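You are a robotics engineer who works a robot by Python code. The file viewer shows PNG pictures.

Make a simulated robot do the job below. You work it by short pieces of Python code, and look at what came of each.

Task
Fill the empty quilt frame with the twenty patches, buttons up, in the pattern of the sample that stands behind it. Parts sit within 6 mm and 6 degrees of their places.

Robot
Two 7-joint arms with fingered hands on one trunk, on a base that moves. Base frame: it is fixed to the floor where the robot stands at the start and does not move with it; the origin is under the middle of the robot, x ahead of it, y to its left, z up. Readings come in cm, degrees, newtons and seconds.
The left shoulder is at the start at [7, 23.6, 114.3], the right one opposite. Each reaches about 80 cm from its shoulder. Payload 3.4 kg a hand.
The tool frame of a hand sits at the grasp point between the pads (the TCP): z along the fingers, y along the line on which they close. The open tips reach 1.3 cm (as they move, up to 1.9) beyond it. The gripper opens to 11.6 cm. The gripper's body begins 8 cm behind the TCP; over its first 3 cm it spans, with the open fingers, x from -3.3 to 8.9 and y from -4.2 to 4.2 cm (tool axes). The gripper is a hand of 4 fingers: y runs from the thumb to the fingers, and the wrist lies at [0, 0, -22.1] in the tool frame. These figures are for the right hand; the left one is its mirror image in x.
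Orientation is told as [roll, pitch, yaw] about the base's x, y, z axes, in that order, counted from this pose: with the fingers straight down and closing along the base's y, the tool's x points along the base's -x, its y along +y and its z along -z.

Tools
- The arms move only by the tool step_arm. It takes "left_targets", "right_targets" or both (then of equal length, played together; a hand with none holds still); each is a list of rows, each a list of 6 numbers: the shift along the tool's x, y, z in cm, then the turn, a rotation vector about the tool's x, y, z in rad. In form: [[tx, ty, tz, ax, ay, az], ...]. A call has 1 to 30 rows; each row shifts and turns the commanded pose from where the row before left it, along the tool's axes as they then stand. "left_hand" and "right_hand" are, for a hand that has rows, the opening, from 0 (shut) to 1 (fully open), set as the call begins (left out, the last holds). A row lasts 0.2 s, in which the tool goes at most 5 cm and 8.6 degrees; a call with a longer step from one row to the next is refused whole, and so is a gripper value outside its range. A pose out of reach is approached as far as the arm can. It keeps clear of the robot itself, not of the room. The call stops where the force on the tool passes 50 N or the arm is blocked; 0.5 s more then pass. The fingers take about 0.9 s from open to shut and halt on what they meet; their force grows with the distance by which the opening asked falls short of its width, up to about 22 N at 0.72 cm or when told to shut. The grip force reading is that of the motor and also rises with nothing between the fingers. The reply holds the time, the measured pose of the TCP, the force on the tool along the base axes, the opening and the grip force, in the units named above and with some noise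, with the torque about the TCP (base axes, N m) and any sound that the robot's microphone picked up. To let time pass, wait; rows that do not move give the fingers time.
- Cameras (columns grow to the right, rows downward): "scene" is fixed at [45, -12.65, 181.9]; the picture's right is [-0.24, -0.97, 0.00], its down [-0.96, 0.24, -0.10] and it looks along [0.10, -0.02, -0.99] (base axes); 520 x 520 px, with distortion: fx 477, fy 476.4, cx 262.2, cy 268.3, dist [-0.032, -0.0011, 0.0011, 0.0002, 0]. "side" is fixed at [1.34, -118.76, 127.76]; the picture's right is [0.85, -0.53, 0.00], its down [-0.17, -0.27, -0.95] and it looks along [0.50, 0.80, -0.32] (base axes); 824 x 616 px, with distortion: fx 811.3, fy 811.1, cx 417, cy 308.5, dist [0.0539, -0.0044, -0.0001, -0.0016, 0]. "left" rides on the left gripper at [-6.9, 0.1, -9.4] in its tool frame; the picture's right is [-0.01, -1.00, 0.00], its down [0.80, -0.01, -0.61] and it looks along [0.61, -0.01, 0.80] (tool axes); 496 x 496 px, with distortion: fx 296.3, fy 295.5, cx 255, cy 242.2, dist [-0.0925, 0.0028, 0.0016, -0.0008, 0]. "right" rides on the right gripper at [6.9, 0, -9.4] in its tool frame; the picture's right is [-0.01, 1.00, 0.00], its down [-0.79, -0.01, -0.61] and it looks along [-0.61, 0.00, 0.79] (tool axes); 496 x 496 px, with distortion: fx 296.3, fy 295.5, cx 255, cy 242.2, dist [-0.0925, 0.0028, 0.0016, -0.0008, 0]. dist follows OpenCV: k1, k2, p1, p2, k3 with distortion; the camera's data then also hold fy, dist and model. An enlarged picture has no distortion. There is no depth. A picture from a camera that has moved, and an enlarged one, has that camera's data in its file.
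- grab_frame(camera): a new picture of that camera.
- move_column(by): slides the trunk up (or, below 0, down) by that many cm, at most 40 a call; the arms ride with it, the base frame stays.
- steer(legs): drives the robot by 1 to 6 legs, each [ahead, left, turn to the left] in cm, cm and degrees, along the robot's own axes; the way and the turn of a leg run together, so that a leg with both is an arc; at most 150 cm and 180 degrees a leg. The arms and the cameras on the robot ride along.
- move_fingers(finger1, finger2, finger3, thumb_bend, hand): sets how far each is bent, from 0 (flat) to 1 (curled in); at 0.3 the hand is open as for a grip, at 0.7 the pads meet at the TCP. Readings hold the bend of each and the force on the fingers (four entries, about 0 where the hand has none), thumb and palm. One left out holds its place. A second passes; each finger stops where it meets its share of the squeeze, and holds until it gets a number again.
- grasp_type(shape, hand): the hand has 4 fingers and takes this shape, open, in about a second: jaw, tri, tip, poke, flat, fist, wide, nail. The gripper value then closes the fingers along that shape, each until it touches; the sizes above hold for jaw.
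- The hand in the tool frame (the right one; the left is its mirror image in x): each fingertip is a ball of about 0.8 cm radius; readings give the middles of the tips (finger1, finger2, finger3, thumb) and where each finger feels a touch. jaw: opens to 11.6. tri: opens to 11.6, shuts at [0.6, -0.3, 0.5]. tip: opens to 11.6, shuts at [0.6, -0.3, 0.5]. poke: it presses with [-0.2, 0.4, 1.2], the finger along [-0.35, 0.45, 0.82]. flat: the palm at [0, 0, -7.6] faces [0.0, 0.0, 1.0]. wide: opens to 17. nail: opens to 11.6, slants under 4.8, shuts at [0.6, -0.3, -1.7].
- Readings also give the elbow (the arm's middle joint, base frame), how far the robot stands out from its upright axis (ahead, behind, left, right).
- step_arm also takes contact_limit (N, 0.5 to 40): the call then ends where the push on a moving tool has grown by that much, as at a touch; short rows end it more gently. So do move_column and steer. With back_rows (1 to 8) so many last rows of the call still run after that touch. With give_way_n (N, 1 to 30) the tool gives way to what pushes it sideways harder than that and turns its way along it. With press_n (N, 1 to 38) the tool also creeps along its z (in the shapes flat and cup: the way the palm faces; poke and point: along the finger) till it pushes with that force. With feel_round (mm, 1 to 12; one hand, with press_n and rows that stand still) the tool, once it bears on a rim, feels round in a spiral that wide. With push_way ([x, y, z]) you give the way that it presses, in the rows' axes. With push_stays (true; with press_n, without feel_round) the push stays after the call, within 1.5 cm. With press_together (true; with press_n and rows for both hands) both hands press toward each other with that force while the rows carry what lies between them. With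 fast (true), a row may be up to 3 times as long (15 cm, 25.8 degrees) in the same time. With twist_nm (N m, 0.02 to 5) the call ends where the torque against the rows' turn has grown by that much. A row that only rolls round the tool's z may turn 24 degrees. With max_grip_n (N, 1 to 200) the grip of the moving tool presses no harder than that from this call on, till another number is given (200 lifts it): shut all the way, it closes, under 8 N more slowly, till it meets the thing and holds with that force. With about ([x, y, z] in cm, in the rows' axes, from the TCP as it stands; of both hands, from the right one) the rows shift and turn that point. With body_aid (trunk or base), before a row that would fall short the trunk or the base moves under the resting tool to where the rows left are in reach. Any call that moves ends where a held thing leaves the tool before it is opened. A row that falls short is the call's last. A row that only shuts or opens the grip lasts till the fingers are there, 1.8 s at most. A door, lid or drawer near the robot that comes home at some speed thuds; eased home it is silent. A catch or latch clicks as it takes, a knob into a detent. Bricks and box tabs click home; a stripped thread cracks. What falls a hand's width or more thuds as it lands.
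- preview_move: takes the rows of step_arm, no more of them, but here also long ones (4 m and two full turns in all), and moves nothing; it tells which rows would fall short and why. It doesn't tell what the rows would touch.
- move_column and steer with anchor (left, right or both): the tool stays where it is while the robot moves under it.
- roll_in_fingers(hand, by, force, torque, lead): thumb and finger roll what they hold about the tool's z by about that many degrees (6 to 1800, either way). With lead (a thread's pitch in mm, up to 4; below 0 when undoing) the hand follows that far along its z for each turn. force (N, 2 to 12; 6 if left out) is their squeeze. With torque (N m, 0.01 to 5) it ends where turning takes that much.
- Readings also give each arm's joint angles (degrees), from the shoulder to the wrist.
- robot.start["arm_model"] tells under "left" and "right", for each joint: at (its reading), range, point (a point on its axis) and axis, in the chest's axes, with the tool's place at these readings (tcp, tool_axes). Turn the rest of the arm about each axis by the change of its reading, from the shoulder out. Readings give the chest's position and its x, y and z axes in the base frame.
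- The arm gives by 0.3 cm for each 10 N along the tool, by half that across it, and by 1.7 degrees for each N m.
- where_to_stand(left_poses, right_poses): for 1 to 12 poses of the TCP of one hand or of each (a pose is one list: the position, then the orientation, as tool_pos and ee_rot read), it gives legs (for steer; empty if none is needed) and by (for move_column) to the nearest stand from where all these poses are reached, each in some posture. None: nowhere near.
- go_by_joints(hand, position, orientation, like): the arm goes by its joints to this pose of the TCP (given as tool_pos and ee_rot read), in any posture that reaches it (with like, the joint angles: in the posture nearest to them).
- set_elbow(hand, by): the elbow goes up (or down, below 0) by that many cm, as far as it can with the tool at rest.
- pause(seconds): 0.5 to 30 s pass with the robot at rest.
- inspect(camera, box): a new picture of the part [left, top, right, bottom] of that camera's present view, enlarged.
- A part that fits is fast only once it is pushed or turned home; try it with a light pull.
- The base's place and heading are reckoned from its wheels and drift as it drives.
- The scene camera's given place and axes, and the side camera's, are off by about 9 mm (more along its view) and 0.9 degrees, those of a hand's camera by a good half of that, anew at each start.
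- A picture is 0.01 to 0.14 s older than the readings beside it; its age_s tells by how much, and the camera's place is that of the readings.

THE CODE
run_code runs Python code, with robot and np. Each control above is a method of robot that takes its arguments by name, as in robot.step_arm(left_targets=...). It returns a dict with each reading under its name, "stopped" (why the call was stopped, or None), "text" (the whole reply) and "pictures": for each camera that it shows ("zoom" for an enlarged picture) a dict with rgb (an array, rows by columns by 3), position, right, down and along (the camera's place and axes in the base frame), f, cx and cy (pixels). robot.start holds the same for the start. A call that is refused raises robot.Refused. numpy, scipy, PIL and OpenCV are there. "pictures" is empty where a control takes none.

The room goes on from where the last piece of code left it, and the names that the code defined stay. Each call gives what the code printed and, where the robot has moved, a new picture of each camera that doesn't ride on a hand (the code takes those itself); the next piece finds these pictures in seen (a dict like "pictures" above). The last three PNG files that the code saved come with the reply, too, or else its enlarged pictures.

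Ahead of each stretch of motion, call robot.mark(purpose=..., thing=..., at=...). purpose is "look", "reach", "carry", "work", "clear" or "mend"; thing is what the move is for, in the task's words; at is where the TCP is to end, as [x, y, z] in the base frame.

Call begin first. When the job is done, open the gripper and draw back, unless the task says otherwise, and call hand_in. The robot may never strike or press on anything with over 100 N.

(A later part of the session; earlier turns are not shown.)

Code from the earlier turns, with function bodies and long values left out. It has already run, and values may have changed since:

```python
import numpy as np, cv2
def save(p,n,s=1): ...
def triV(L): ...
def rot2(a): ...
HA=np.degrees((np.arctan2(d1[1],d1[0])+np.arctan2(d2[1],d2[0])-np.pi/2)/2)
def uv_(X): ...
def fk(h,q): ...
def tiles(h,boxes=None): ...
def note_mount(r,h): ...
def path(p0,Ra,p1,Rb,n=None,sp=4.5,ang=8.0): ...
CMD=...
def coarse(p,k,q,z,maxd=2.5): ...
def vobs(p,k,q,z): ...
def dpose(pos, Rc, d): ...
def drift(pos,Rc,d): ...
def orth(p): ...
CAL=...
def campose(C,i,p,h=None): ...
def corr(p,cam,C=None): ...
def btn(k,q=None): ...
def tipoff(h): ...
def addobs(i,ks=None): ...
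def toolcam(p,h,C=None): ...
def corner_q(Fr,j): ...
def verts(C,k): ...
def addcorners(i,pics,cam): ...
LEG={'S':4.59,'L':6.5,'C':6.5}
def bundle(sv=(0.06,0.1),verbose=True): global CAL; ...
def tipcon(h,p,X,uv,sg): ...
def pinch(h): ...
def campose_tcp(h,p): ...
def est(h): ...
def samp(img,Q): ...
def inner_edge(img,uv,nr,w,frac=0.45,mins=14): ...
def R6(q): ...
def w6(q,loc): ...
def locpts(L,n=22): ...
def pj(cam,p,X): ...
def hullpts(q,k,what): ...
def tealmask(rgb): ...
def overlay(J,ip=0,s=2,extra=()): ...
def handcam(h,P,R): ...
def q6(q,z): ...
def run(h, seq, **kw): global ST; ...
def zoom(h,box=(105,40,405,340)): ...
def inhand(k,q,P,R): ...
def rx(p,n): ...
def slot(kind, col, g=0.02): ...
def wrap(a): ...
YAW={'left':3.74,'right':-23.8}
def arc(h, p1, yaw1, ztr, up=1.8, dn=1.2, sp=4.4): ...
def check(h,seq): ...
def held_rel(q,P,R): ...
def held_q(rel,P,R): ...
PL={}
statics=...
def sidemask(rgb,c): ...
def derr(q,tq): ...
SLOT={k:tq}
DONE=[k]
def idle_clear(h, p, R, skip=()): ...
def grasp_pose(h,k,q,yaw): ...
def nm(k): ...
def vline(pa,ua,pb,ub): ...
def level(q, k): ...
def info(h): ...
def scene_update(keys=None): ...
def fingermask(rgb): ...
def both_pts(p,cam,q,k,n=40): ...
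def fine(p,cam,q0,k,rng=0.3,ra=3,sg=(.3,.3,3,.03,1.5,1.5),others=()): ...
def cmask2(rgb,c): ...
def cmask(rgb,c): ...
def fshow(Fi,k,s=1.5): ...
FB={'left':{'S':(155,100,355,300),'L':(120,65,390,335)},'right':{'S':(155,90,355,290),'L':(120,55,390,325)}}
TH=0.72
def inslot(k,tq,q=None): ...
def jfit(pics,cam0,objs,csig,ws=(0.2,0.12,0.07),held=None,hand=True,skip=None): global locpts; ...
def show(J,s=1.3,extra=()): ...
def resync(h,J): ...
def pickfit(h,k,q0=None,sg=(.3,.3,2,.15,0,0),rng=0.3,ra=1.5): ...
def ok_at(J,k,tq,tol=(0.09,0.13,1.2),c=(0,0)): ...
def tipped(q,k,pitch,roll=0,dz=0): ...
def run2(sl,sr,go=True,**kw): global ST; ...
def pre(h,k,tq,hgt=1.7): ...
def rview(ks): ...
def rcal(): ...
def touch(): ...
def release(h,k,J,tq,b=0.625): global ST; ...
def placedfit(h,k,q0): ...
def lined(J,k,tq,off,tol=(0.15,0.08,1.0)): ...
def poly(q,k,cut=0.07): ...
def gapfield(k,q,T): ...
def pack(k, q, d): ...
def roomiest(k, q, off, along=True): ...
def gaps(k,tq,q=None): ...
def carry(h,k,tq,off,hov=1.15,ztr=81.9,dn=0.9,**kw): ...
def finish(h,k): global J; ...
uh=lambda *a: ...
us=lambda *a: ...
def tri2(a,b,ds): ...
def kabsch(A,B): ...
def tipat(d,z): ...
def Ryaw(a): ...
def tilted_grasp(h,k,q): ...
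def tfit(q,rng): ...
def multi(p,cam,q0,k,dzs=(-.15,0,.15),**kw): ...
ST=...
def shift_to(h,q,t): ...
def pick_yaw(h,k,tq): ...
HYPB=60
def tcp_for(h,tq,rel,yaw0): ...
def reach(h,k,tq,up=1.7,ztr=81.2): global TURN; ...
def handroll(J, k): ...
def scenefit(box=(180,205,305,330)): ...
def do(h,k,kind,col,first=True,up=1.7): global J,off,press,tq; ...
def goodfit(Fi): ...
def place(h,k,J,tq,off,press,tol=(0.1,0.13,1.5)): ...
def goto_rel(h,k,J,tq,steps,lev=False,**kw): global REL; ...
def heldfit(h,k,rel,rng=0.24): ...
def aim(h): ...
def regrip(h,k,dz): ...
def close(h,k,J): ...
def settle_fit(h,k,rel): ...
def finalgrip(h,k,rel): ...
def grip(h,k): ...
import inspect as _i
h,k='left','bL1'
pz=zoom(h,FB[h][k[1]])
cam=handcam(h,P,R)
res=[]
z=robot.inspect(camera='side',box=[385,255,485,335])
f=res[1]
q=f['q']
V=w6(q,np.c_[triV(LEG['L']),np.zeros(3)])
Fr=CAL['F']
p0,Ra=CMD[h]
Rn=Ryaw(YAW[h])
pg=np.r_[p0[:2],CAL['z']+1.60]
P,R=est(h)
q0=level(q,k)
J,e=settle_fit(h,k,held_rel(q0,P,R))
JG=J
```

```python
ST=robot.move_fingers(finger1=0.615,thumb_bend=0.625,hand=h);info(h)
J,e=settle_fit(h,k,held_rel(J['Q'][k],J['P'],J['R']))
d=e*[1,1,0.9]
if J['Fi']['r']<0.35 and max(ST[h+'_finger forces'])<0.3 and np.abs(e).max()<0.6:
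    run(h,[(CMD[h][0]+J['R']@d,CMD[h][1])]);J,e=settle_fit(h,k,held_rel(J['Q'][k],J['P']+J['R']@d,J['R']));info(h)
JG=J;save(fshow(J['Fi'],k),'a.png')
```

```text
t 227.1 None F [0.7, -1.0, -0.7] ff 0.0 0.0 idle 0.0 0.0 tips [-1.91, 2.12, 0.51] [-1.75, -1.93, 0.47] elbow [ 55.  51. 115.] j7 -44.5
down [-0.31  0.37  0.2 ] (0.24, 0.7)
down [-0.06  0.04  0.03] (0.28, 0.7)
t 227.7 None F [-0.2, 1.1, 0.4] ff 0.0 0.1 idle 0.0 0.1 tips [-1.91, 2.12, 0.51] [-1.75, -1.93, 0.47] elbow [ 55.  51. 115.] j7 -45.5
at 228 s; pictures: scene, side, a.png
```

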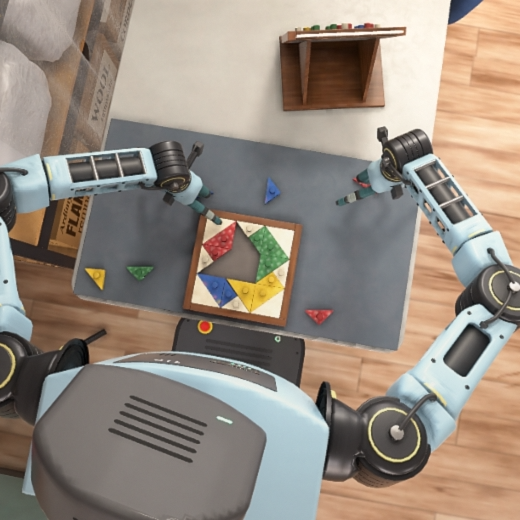

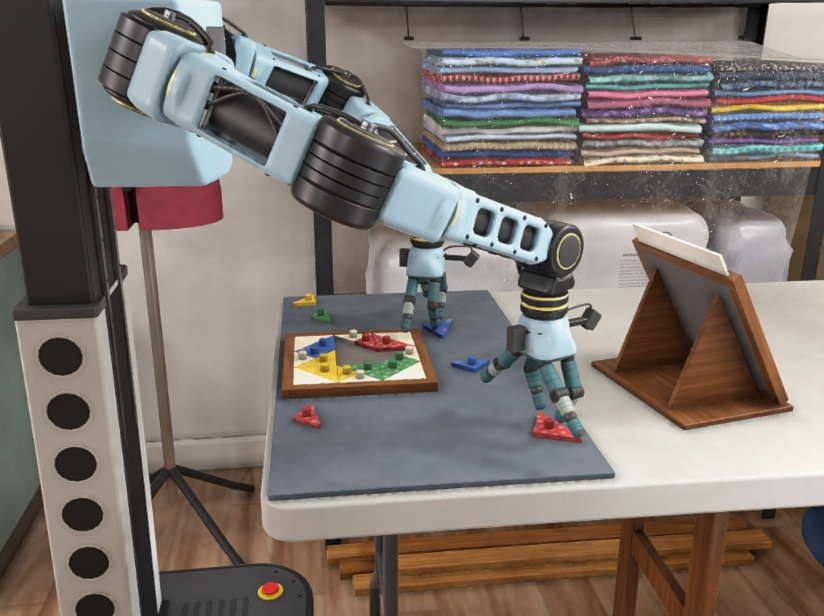

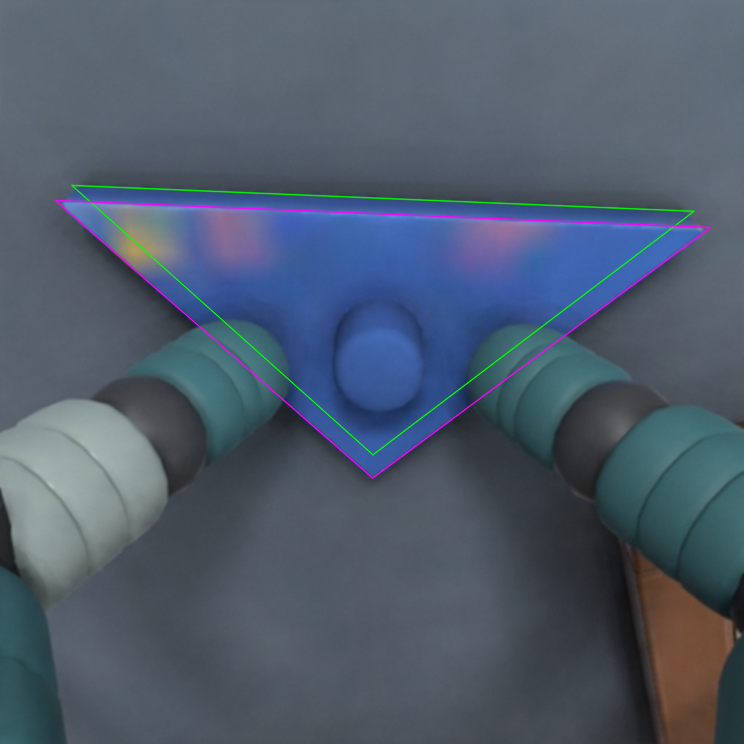

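```python
d=np.array([-0.1,0.0,0.02]);run(h,[(CMD[h][0]+J['R']@d,CMD[h][1])]);J,e=settle_fit(h,k,held_rel(J['Q'][k],J['P']+J['R']@d,J['R']));JG=J
if max(ST[h+'_finger forces'])<0.3:
    J=close(h,k,JG);save(fshow(JG['Fi'],k),'a.png');print(J is not None)
```

```text
down [ 0.14 -0.01 -0.02] (0.35, 0.68)
t 229.6 None F [1.1, -0.2, -0.5] ff 0.8 0.7 idle 0.0 0.1 tips [-1.87, 1.67, 0.55] [-1.77, -0.97, 0.53] elbow [ 55.  51. 114.] j7 -45.8
['left_touch: [[-1.68, 1.01, 0.54], -, -, [-1.68, -0.32, 0.42]]']
held [-1.71  0.31  1.55  0.85 -0.22 -1.95] (0.41, 0.62)
t 230.5 None F [0.1, -0.9, 0.5] ff 1.1 1.0 idle 0.1 0.1 tips [-1.83, 1.66, 0.59] [-1.77, -0.97, 0.53] elbow [ 55.  51. 114.] j7 -45.8
['left_touch: [[-1.69, 1.03, 0.62], -, -, [-1.73, -0.32, 0.46]]']
held [-1.7   0.34  1.56  0.84 -0.23 -1.65] (0.33, 0.69)
True
at 231 s; pictures: scene, side, a.png
```

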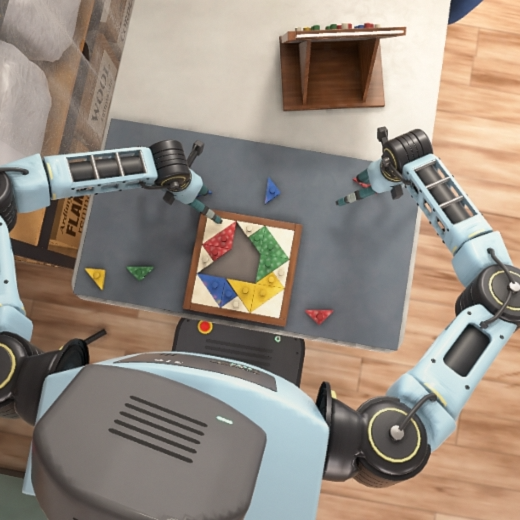

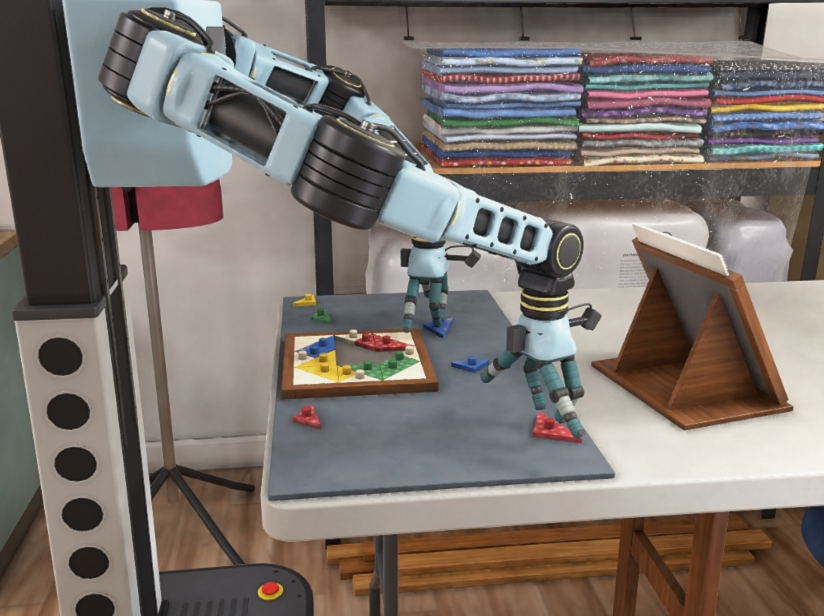

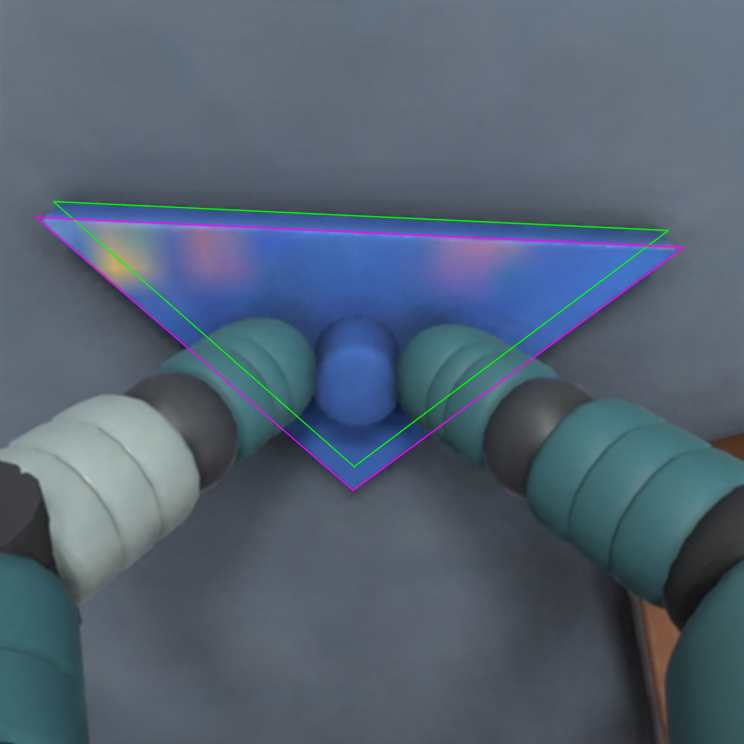

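```python
print(finish(h,k))
```

```text
t 233.5 None F [0.2, 0.4, 0.2] ff 1.0 1.1 idle 0.1 0.0 tips [-1.83, 1.66, 0.59] [-1.93, -0.93, 0.47] elbow [ 55.  46. 110.] j7 52.9
fine [-1.71  0.3   1.63  1.19 -1.11  1.4 ] 0.15 0.63 cam [ 0.02 -0.06 -0.06  0.15 -0.12 -0.06] 1146 err [ 0.2   0.75  3.    1.28  0.8  -0.89]
None F [0.5, -1.3, 0.3] 0.5 2.0 fine [-1.74  0.25  1.6   1.77 -0.23 -0.02] 0.48 0.52 err [-0.03 -0.   -1.01  0.14  0.99  0.63] {'wC1': 0.18, 'bL2': -0.02, 'rL1': 0.33, 'wS4': -0.11, 'bS2': 0.27, 'rS1': 0.16, 'yL2': 0.38, 'rail': -0.02}
t 236.2 None F [-0.6, 0.3, -0.1] ff 0.0 0.0 idle 0.0 0.0 tips [-1.89, 2.13, 0.47] [-1.78, -2.01, 0.38] elbow [ 55.  46. 110.] j7 51.2
(95, 0.33) placed [-0.03  0.01 -0.15]
True
at 236 s; pictures: scene, side, a.png
```

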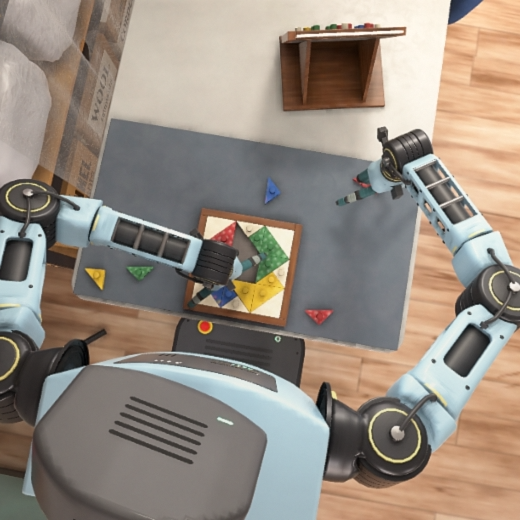

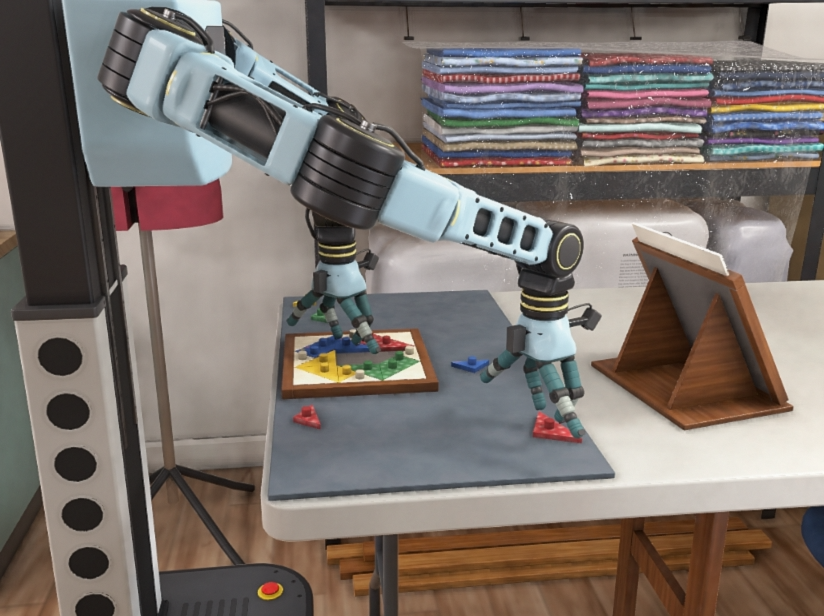

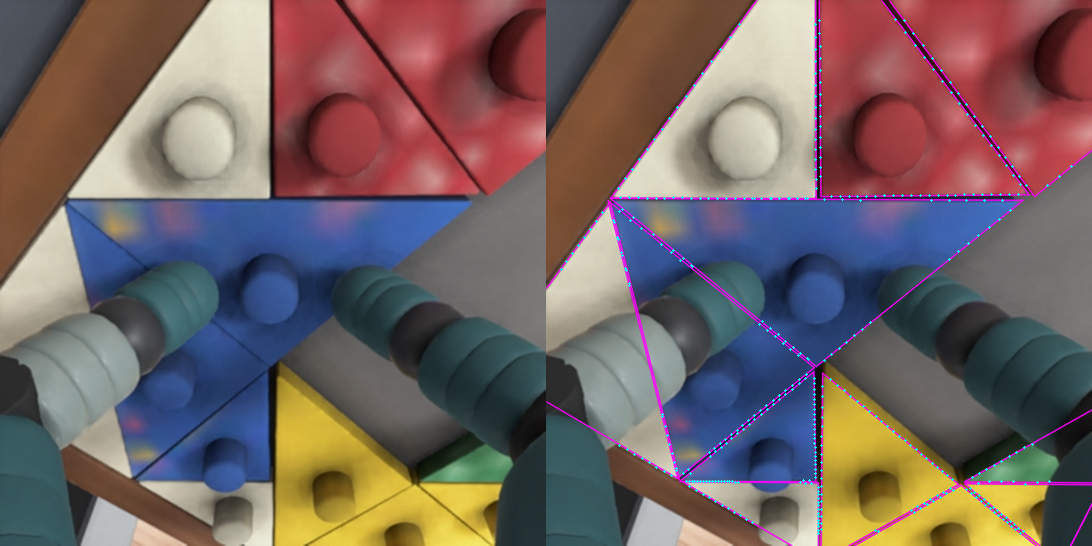

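```python
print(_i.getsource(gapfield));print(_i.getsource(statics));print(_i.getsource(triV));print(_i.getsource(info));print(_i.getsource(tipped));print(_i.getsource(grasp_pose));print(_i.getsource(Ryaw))
print(CAL['L'],LEG,HYPB)
Fr=CAL['F']
def fxy(p): 
    a=(np.atleast_2d(p)[:,:2]-Fr[:2])@rot2(Fr[2]);return np.c_[-a[:,1],a[:,0]]
def verts(k,q): return fxy(w6(q,np.c_[triV(LEG[k[1]]),np.zeros(3)]))
P,R=est(h);pics=[zoom(h),zoom(h,(0,0,300,300)),zoom(h,(196,0,496,300)),zoom(h,(196,196,496,496))]
Jx=jfit(pics,handcam(h,P,R),statics(),(.2,.2,.12,.12,.12,.35),ws=(.2,.1,.07))
for kk in DONE: print(kk,verts(kk,PL[kk][0]).round(2).tolist(),derr(PL[kk][0],SLOT[kk])[:3],derr(Jx['Q'][kk],PL[kk][0])[:3],Jx['N'].get(kk))
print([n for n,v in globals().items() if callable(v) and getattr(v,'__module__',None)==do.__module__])
```

```text
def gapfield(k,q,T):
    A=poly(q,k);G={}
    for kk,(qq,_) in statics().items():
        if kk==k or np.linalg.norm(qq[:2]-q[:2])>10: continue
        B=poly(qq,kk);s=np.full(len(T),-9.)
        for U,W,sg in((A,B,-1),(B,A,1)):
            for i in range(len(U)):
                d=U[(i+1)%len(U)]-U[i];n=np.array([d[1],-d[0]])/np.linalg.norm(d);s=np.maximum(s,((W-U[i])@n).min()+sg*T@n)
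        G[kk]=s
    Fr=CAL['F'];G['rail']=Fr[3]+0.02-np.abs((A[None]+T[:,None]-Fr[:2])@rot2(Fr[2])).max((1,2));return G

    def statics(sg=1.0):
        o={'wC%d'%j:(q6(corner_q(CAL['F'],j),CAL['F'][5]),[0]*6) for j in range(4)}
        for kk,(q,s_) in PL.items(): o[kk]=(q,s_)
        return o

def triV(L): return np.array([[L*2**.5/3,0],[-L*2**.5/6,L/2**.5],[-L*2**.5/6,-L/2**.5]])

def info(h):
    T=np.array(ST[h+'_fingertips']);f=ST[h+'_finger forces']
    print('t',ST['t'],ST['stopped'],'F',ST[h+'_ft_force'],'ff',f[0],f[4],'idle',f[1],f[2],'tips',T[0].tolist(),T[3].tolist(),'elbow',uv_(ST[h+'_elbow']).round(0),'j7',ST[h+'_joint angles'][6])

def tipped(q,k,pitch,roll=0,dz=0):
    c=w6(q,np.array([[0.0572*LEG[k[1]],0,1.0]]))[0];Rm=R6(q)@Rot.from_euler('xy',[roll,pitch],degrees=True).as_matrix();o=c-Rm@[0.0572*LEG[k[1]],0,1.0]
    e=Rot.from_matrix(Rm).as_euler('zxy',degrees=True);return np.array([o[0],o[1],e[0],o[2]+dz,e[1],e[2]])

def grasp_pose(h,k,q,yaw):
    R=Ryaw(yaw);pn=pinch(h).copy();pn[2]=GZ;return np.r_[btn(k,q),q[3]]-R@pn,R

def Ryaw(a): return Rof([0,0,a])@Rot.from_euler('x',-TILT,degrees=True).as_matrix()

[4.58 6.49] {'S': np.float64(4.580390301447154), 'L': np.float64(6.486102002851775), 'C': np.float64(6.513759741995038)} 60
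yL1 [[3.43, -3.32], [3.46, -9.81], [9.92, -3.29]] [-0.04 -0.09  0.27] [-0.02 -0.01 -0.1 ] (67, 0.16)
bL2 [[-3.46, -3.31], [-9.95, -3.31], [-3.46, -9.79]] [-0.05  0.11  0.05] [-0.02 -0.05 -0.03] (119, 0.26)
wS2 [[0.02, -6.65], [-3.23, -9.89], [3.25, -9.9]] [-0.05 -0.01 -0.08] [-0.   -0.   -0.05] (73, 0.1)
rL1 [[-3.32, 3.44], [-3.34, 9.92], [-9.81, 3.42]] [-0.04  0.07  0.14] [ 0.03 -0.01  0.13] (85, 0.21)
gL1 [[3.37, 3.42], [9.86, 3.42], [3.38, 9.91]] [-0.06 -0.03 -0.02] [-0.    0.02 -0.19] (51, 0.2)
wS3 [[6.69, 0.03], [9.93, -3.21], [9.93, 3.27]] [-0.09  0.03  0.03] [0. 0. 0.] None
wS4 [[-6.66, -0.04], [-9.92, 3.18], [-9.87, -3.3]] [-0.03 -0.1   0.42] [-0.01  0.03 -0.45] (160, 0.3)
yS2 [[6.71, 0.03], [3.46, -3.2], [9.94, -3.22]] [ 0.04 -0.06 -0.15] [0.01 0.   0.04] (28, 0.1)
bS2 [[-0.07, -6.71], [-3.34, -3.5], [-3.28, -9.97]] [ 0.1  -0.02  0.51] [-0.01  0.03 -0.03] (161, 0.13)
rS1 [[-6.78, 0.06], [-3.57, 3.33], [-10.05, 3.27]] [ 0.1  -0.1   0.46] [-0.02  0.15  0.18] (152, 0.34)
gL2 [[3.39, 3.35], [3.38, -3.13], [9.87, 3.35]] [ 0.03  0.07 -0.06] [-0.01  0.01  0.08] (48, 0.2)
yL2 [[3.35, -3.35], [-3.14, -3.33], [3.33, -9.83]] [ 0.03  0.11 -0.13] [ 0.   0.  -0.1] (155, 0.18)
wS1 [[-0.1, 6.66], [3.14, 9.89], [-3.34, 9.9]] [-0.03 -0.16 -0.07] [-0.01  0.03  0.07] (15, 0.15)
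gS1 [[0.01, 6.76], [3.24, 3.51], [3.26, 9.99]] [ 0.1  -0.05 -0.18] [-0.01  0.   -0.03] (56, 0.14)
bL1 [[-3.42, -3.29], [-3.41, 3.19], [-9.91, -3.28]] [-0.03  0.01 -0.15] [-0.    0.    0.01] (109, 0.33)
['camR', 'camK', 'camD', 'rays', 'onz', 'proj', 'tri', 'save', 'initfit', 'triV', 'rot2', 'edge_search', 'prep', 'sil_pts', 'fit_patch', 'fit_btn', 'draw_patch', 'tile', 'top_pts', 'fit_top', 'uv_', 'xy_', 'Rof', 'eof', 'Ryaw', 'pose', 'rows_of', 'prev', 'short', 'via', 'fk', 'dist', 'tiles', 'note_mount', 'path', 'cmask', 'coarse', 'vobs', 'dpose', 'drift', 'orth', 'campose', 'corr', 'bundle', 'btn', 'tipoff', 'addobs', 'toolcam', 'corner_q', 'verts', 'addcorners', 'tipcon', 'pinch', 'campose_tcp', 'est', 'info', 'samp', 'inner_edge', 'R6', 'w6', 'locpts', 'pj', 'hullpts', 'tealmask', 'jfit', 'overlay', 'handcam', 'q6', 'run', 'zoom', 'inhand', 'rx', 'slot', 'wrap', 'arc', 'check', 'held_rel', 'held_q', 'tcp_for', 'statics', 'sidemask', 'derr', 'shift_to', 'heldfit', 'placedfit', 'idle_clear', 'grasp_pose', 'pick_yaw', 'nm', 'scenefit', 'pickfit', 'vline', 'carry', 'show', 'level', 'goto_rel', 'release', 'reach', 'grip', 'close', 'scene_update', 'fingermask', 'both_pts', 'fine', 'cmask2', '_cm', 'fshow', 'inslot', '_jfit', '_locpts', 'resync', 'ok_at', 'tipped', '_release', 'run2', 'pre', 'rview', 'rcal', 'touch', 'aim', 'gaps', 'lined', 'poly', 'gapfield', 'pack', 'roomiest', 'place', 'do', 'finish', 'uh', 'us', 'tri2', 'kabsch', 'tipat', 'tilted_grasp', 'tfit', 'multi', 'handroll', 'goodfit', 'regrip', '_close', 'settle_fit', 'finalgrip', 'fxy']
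at 236 s; pictures: 1006_zoom.png, 1007_zoom.png, 1008_zoom.png
```

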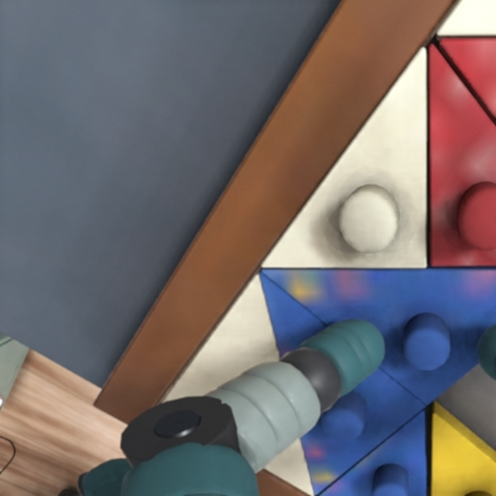

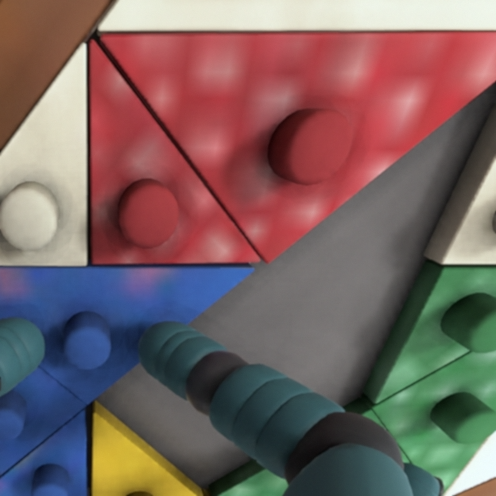

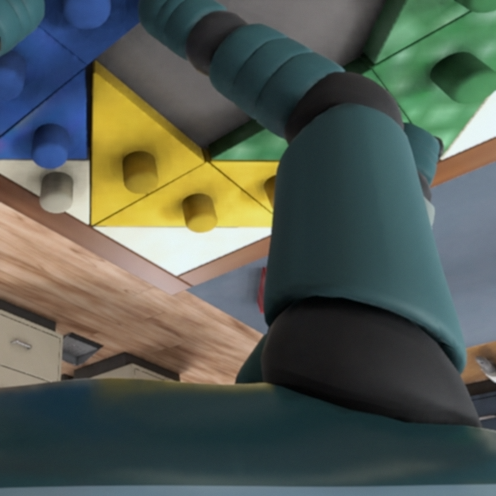

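```python
fverts=verts
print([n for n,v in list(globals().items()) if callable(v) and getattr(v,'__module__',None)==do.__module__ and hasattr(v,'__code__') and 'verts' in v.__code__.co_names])
def dslot(col,ax,ay):
    # centre patch with its apex at frame place (ax,ay)
    t=slot('D',col);a=fverts('gS1',t)[0];d=np.array([ax,ay])-a;t[:2]+=rot2(CAL['F'][2])@[d[1],-d[0]];return t
h,k='left','yS1';tq=dslot('y',-0.04,-0.10);print(fverts(k,tq),gaps(k,tq))
y,TURN=pick_yaw(h,k,tq);pg,Rg=grasp_pose(h,k,q6(CAL['P'][k],CAL['z']),y);print(y-HA,TURN,idle_clear(h,pg,Rg,[k]))
seq=arc(h,pg+[0,0,1.7],y,81.2,up=1.7,dn=0);print([uv_(p).round(1).tolist() for p,_ in seq]);print(check(h,seq))
n1=[i for i,(p,_) in enumerate(seq) if uv_(p)[1]<35][-1]+1
if check(h,seq):
    robot.mark(purpose='reach',thing=nm(k),at=pg.tolist());run(h,seq[:n1]);info(h);print(uv_(ST[h+'_tool_pos']),ST['stands out'],uv_(ST['chest position']))
```

```text
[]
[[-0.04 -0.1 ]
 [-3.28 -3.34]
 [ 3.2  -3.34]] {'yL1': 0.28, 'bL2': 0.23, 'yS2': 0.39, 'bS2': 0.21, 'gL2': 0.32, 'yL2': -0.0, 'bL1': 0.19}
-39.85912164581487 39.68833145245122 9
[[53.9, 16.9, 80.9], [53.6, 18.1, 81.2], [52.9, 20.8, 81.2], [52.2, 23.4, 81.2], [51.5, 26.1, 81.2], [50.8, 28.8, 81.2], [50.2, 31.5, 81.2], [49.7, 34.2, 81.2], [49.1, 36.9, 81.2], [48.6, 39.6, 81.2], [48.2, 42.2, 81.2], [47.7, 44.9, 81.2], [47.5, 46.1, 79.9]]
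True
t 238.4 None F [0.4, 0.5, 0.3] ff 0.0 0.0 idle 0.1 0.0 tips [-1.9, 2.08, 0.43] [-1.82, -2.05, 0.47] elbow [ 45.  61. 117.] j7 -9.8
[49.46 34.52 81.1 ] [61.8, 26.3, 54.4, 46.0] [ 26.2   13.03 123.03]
at 238 s; pictures: scene, side
```

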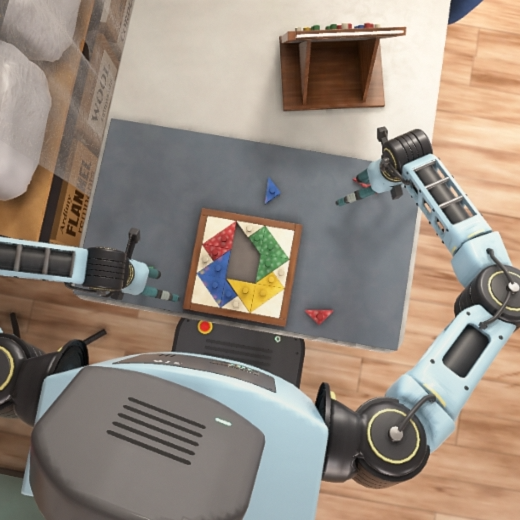

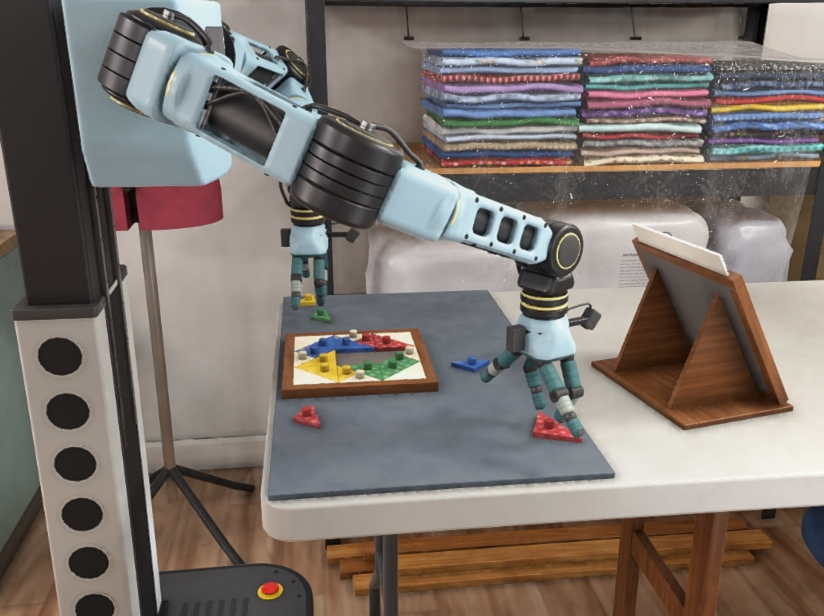

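```python
run(h,seq[n1:]);YAW[h]=y;info(h);print(ST['stands out'])
scene_update();print(gaps(k,tq))
J=None
if ST['stopped'] is None:
    J=grip(h,k)
    if J: save(fshow(J['Fi'],k),'a.png')
print(J is not None)
```

```text
t 239.9 None F [1.0, -0.8, -0.5] ff 0.1 0.0 idle 0.0 0.1 tips [-1.9, 2.08, 0.43] [-1.82, -2.05, 0.47] elbow [ 33.  64. 122.] j7 -73.2
[61.9, 26.3, 57.8, 45.9]
scene [ 0.01 -0.    0.02] bL2 [-0.08, 0.06, -0.07] 48; rS1 [0.12, -0.04, 0.38] 66; bL1 [-0.05, 0.02, -0.21] 50
{'yL1': 0.28, 'bL2': 0.23, 'yS2': 0.38, 'bS2': 0.2, 'gL2': 0.32, 'yL2': -0.0, 'bL1': 0.2}
seen [-0.13  0.03  0.02  0.02] (0.05, 0.82)
down [0.15 0.08 0.18] (0.06, 0.79)
down [0.07 0.02 0.05] (0.06, 0.81)
t 243.4 None F [0.4, 0.5, 0.3] ff 0.9 1.0 idle 0.0 0.0 tips [-1.92, 1.74, 0.47] [-1.72, -1.05, 0.49] elbow [ 34.  64. 121.] j7 -70.0
['left_touch: [[-1.77, 0.95, 0.49], -, -, [-1.79, -0.31, 0.42]]']
held [-1.81  0.33  1.61 -0.54  0.2  -1.08] (0.11, 0.69)
True
at 243 s; pictures: scene, side, a.png
```

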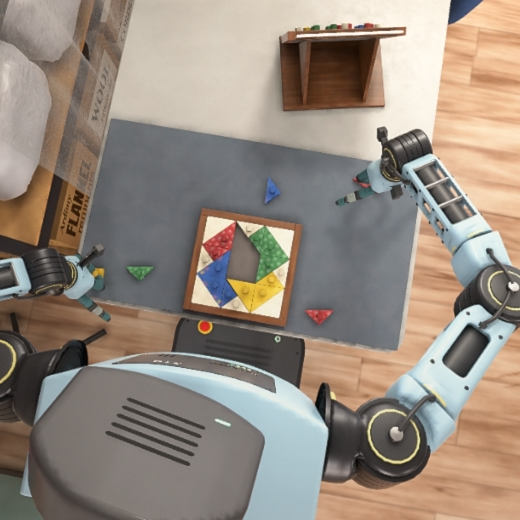

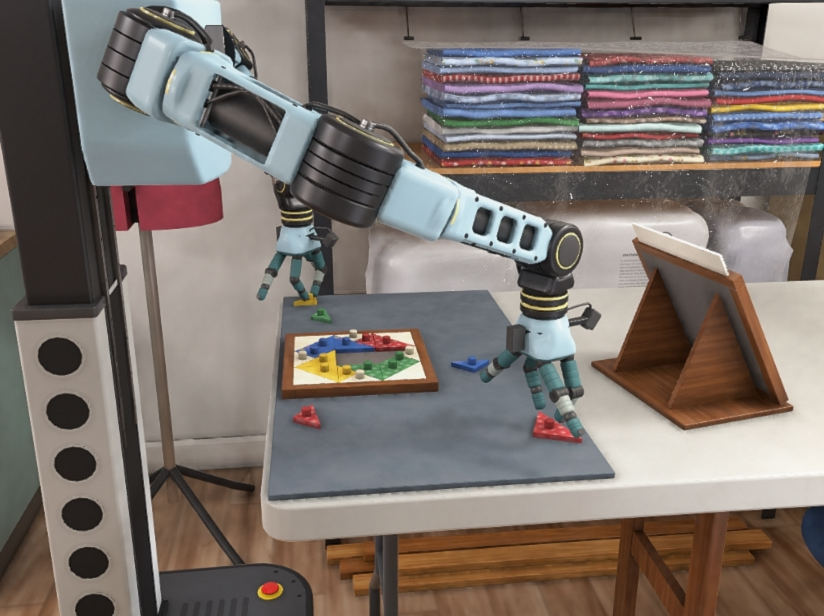

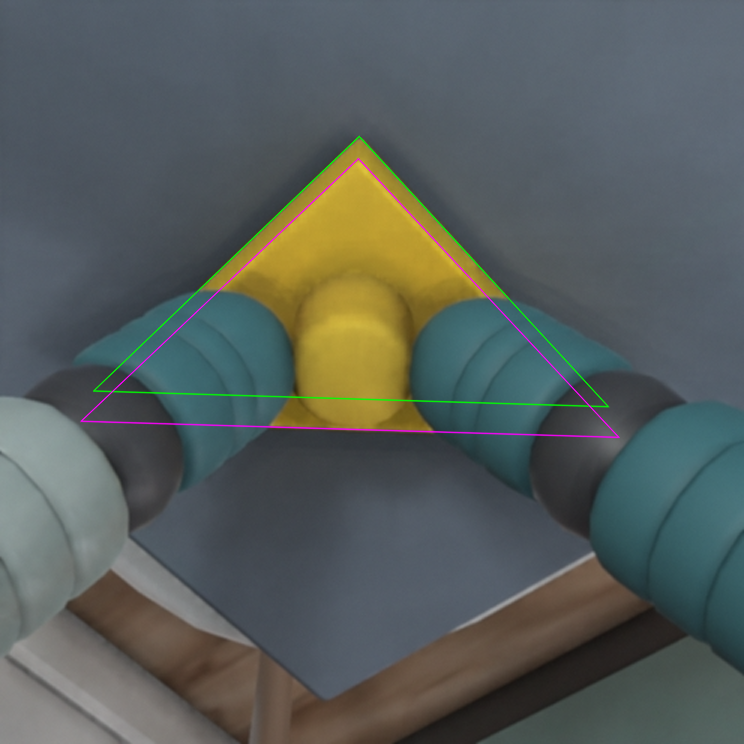

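```python
tq=dslot('y',-0.02,-0.10);off=(0.5,0);press=(-0.08,0)
J=carry(h,k,tq,off,hov=1.1,dn=1.0)
if J: show(J,1.1);print(gaps(k,tq,J['Q'][k]))
```

```text
t 246.8 None F [0.5, -0.4, -0.4] ff 1.1 1.1 idle 0.0 0.0 tips [-1.89, 1.78, 0.59] [-1.93, -0.87, 0.43] elbow [ 55.  42. 108.] j7 9.8
fine [-1.83  0.45  1.59 -1.71 -1.69  9.31] 0.72 0.48 cam [ 0.07  0.03 -0.13 -0.05  0.01  0.11] 972 err [ 0.85 -0.01 10.42  1.18 -0.87 -2.25]
{'gL2': 0.06, 'yL2': 0.29, 'bL1': 0.48}
at 247 s; pictures: scene, side, a.png
```

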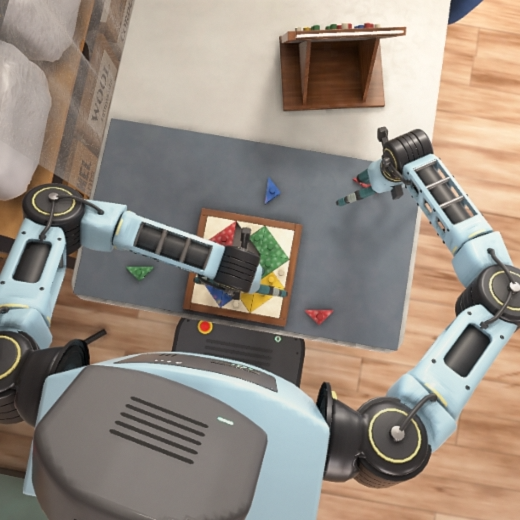

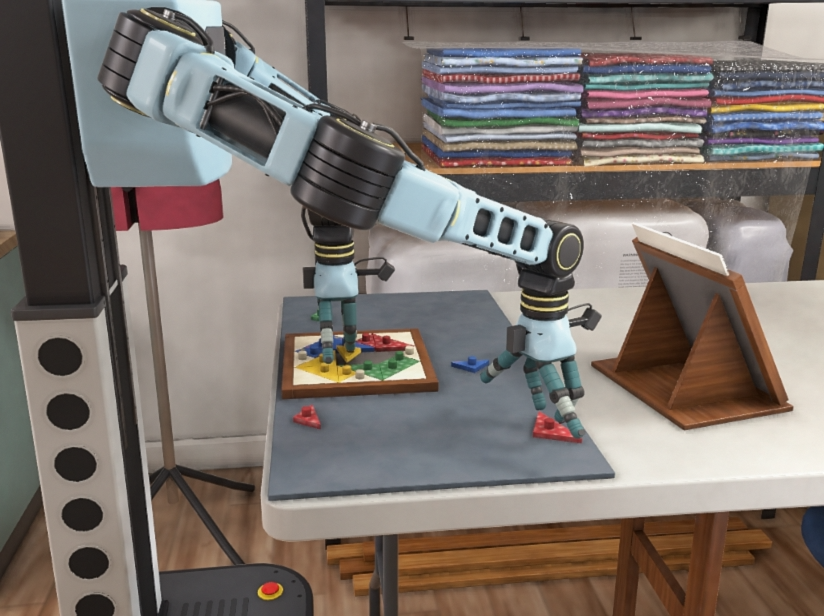

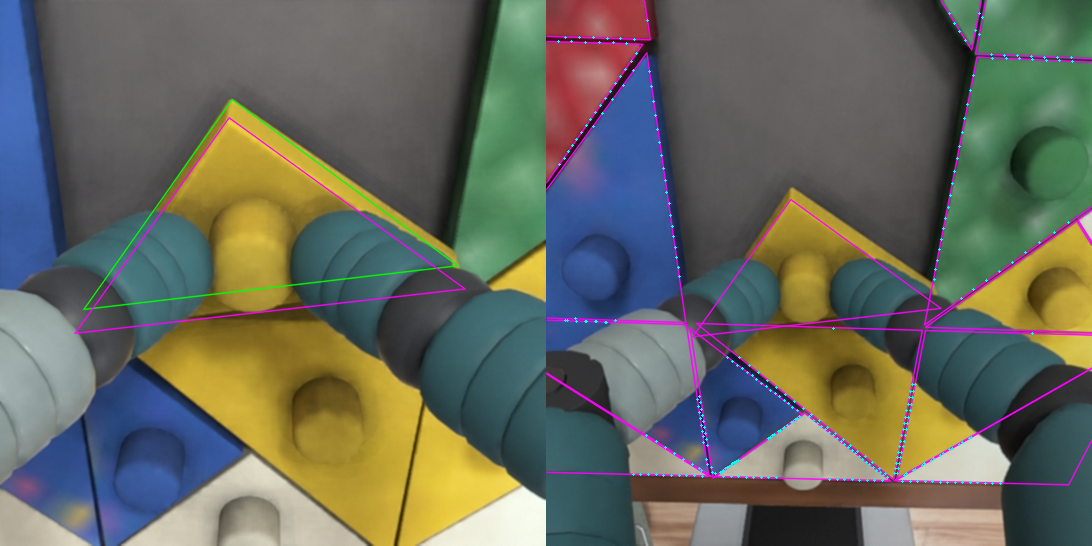

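```python
def refit(h,k,J,das=(0,3,-3),pts=(0,-3,3),ros=(0,),sg=(.3,.3,3,.05,2.5,2)):
    P,R=est(h);pz=zoom(h,FB[h][k[1]]);cam=handcam(h,P,R);q0=level(held_q(J['rel'],P,R),k);res=[]
    for da in das:
        for pt in pts:
            for ro in ros: res.append(fine(pz,cam,tipped(q0,k,pt,ro)+[0,0,da,0,0,0],k,rng=0.3,sg=sg))
    res.sort(key=lambda f:-(f['score']-0.3*f['r']))
    for f in res[:4]: print(inhand(k,f['q'],P,R),f['r'],f['score'],f['n'])
    f=res[0];J=dict(J);J['Fi']=f;J['rel']=held_rel(f['q'],P,R);J['Q']=dict(J['Q']);J['Q'][k]=held_q(J['rel'],J['P'],J['R']);print('err',derr(J['Q'][k],tq));return J
J=refit(h,k,J);save(fshow(J['Fi'],k),'a.png')
```

```text
[-1.86  0.42  1.62 -2.04 -3.97 10.81] 0.14 0.67 [14, 2, 11, 19, 0, 34]
[-1.86  0.42  1.63 -2.03 -4.05 10.82] 0.16 0.67 [14, 3, 11, 19, 0, 34]
[-1.87  0.42  1.58 -1.67 -3.29 10.99] 0.12 0.6 [14, 0, 12, 18, 0, 33]
[-1.87  0.42  1.58 -1.67 -3.26 11.02] 0.12 0.6 [14, 0, 12, 18, 0, 33]
err [ 0.88 -0.05 11.92  1.15 -0.67 -4.58]
at 247 s; pictures: a.png
```

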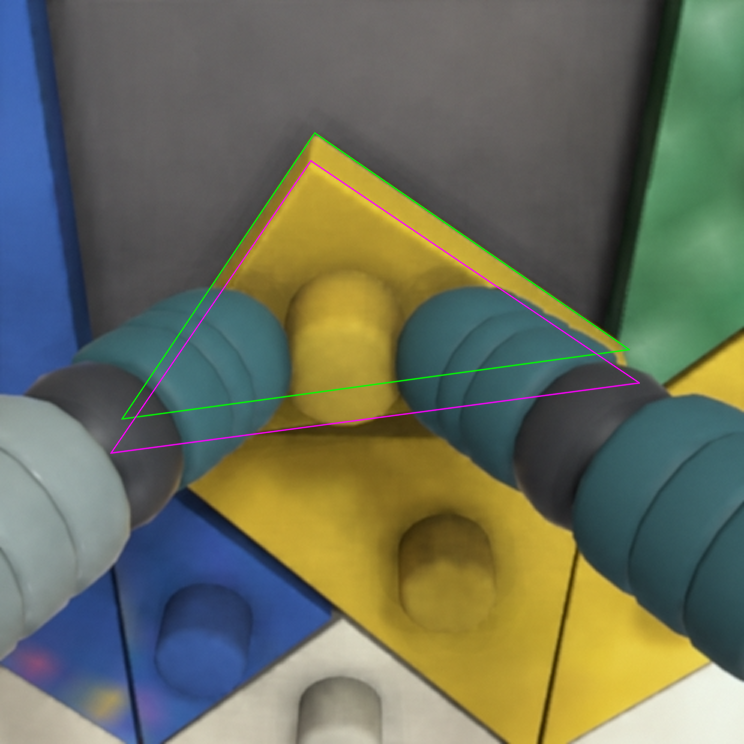

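```python
J=goto_rel(h,k,J,tq,[(*off,0.98)]);show(J,1.1);info(h)
```

```text
None F [0.2, -0.1, 0.5] 1.1 1.1 fine [-1.86  0.42  1.62 -1.98 -3.97 11.  ] 0.06 0.73 err [ 0.45 -0.05  0.37  1.05  0.21  0.1 ] {'yL1': 0.46, 'bL2': 0.46, 'yS2': 0.41, 'gL2': 0.15, 'yL2': 0.42, 'bL1': 0.28}
t 247.6 None F [0.2, -0.1, 0.5] ff 1.1 1.1 idle 0.0 0.1 tips [-1.89, 1.78, 0.59] [-1.93, -0.87, 0.43] elbow [ 56.  42. 109.] j7 -3.9
at 248 s; pictures: scene, side, a.png
```

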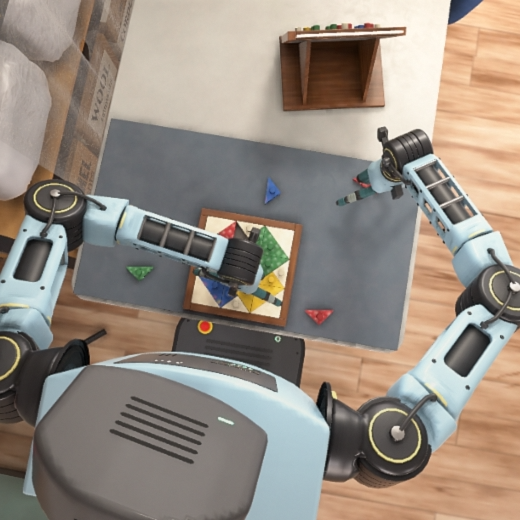

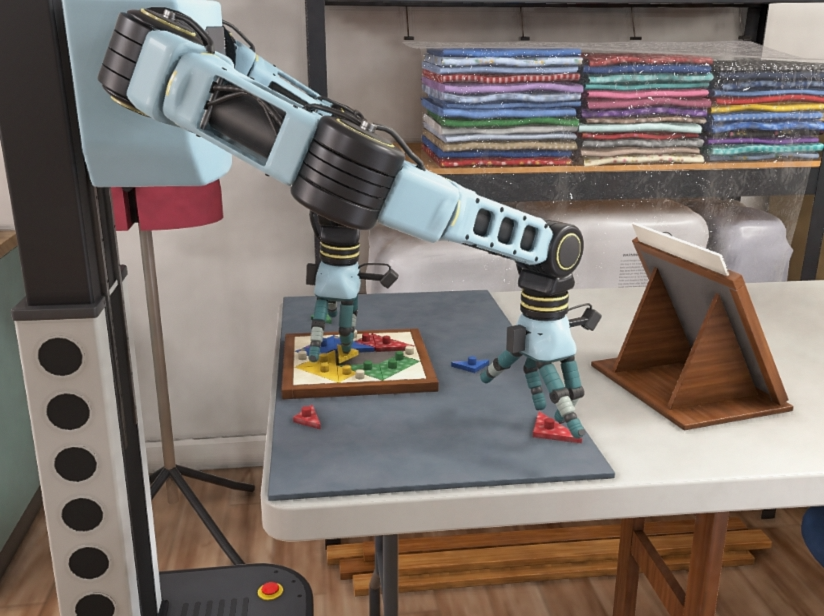

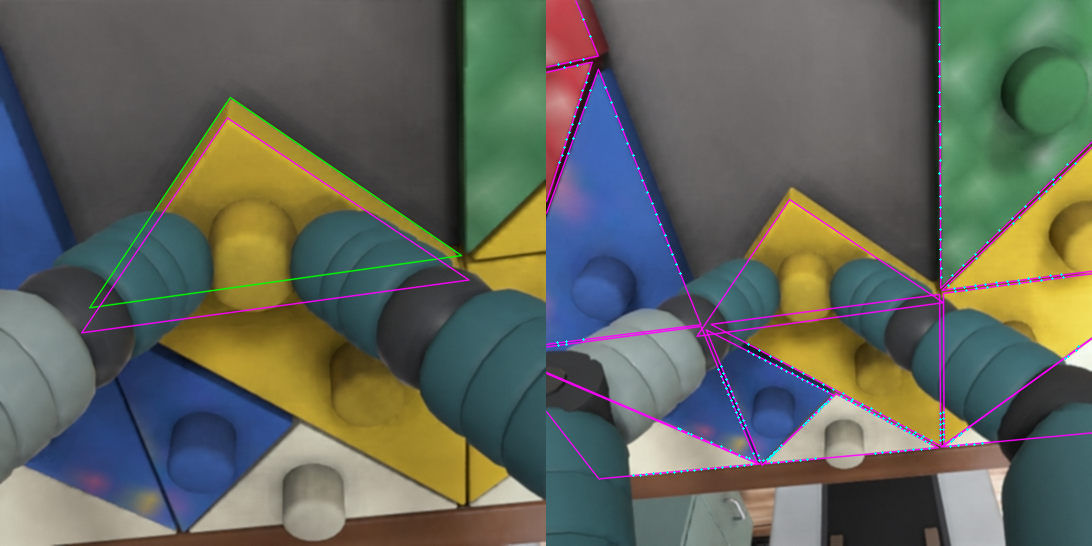

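```python
tq=dslot('y',-0.04,-0.10);off=(0.45,0)
J,ok=place(h,k,J,tq,off,press);show(J,1.1);print(ok,ST[h+'_finger forces'])
```

```text
None F [0.6, 0.2, 1.0] 1.2 1.0 fine [-1.9   0.42  1.61 -2.1  -5.16 11.11] 0.07 0.73 err [-0.03  0.06 -0.03  0.26 -0.32 -1.33] {'yL1': 0.35, 'bL2': 0.16, 'yS2': 0.46, 'bS2': 0.18, 'gL2': 0.39, 'yL2': -0.03, 'bL1': 0.14}
t 250.1 None F [0.3, 0.6, -0.2] ff 0.1 0.1 idle 0.1 0.0 tips [-1.92, 2.16, 0.39] [-1.74, -1.94, 0.42] elbow [ 56.  42. 109.] j7 -3.9
(91, 0.17) placed [-0.03  0.05 -0.03]
True [0.1, 0.1, 0.0, 0.0, 0.1, 0.0]
at 250 s; pictures: scene, side, a.png
```

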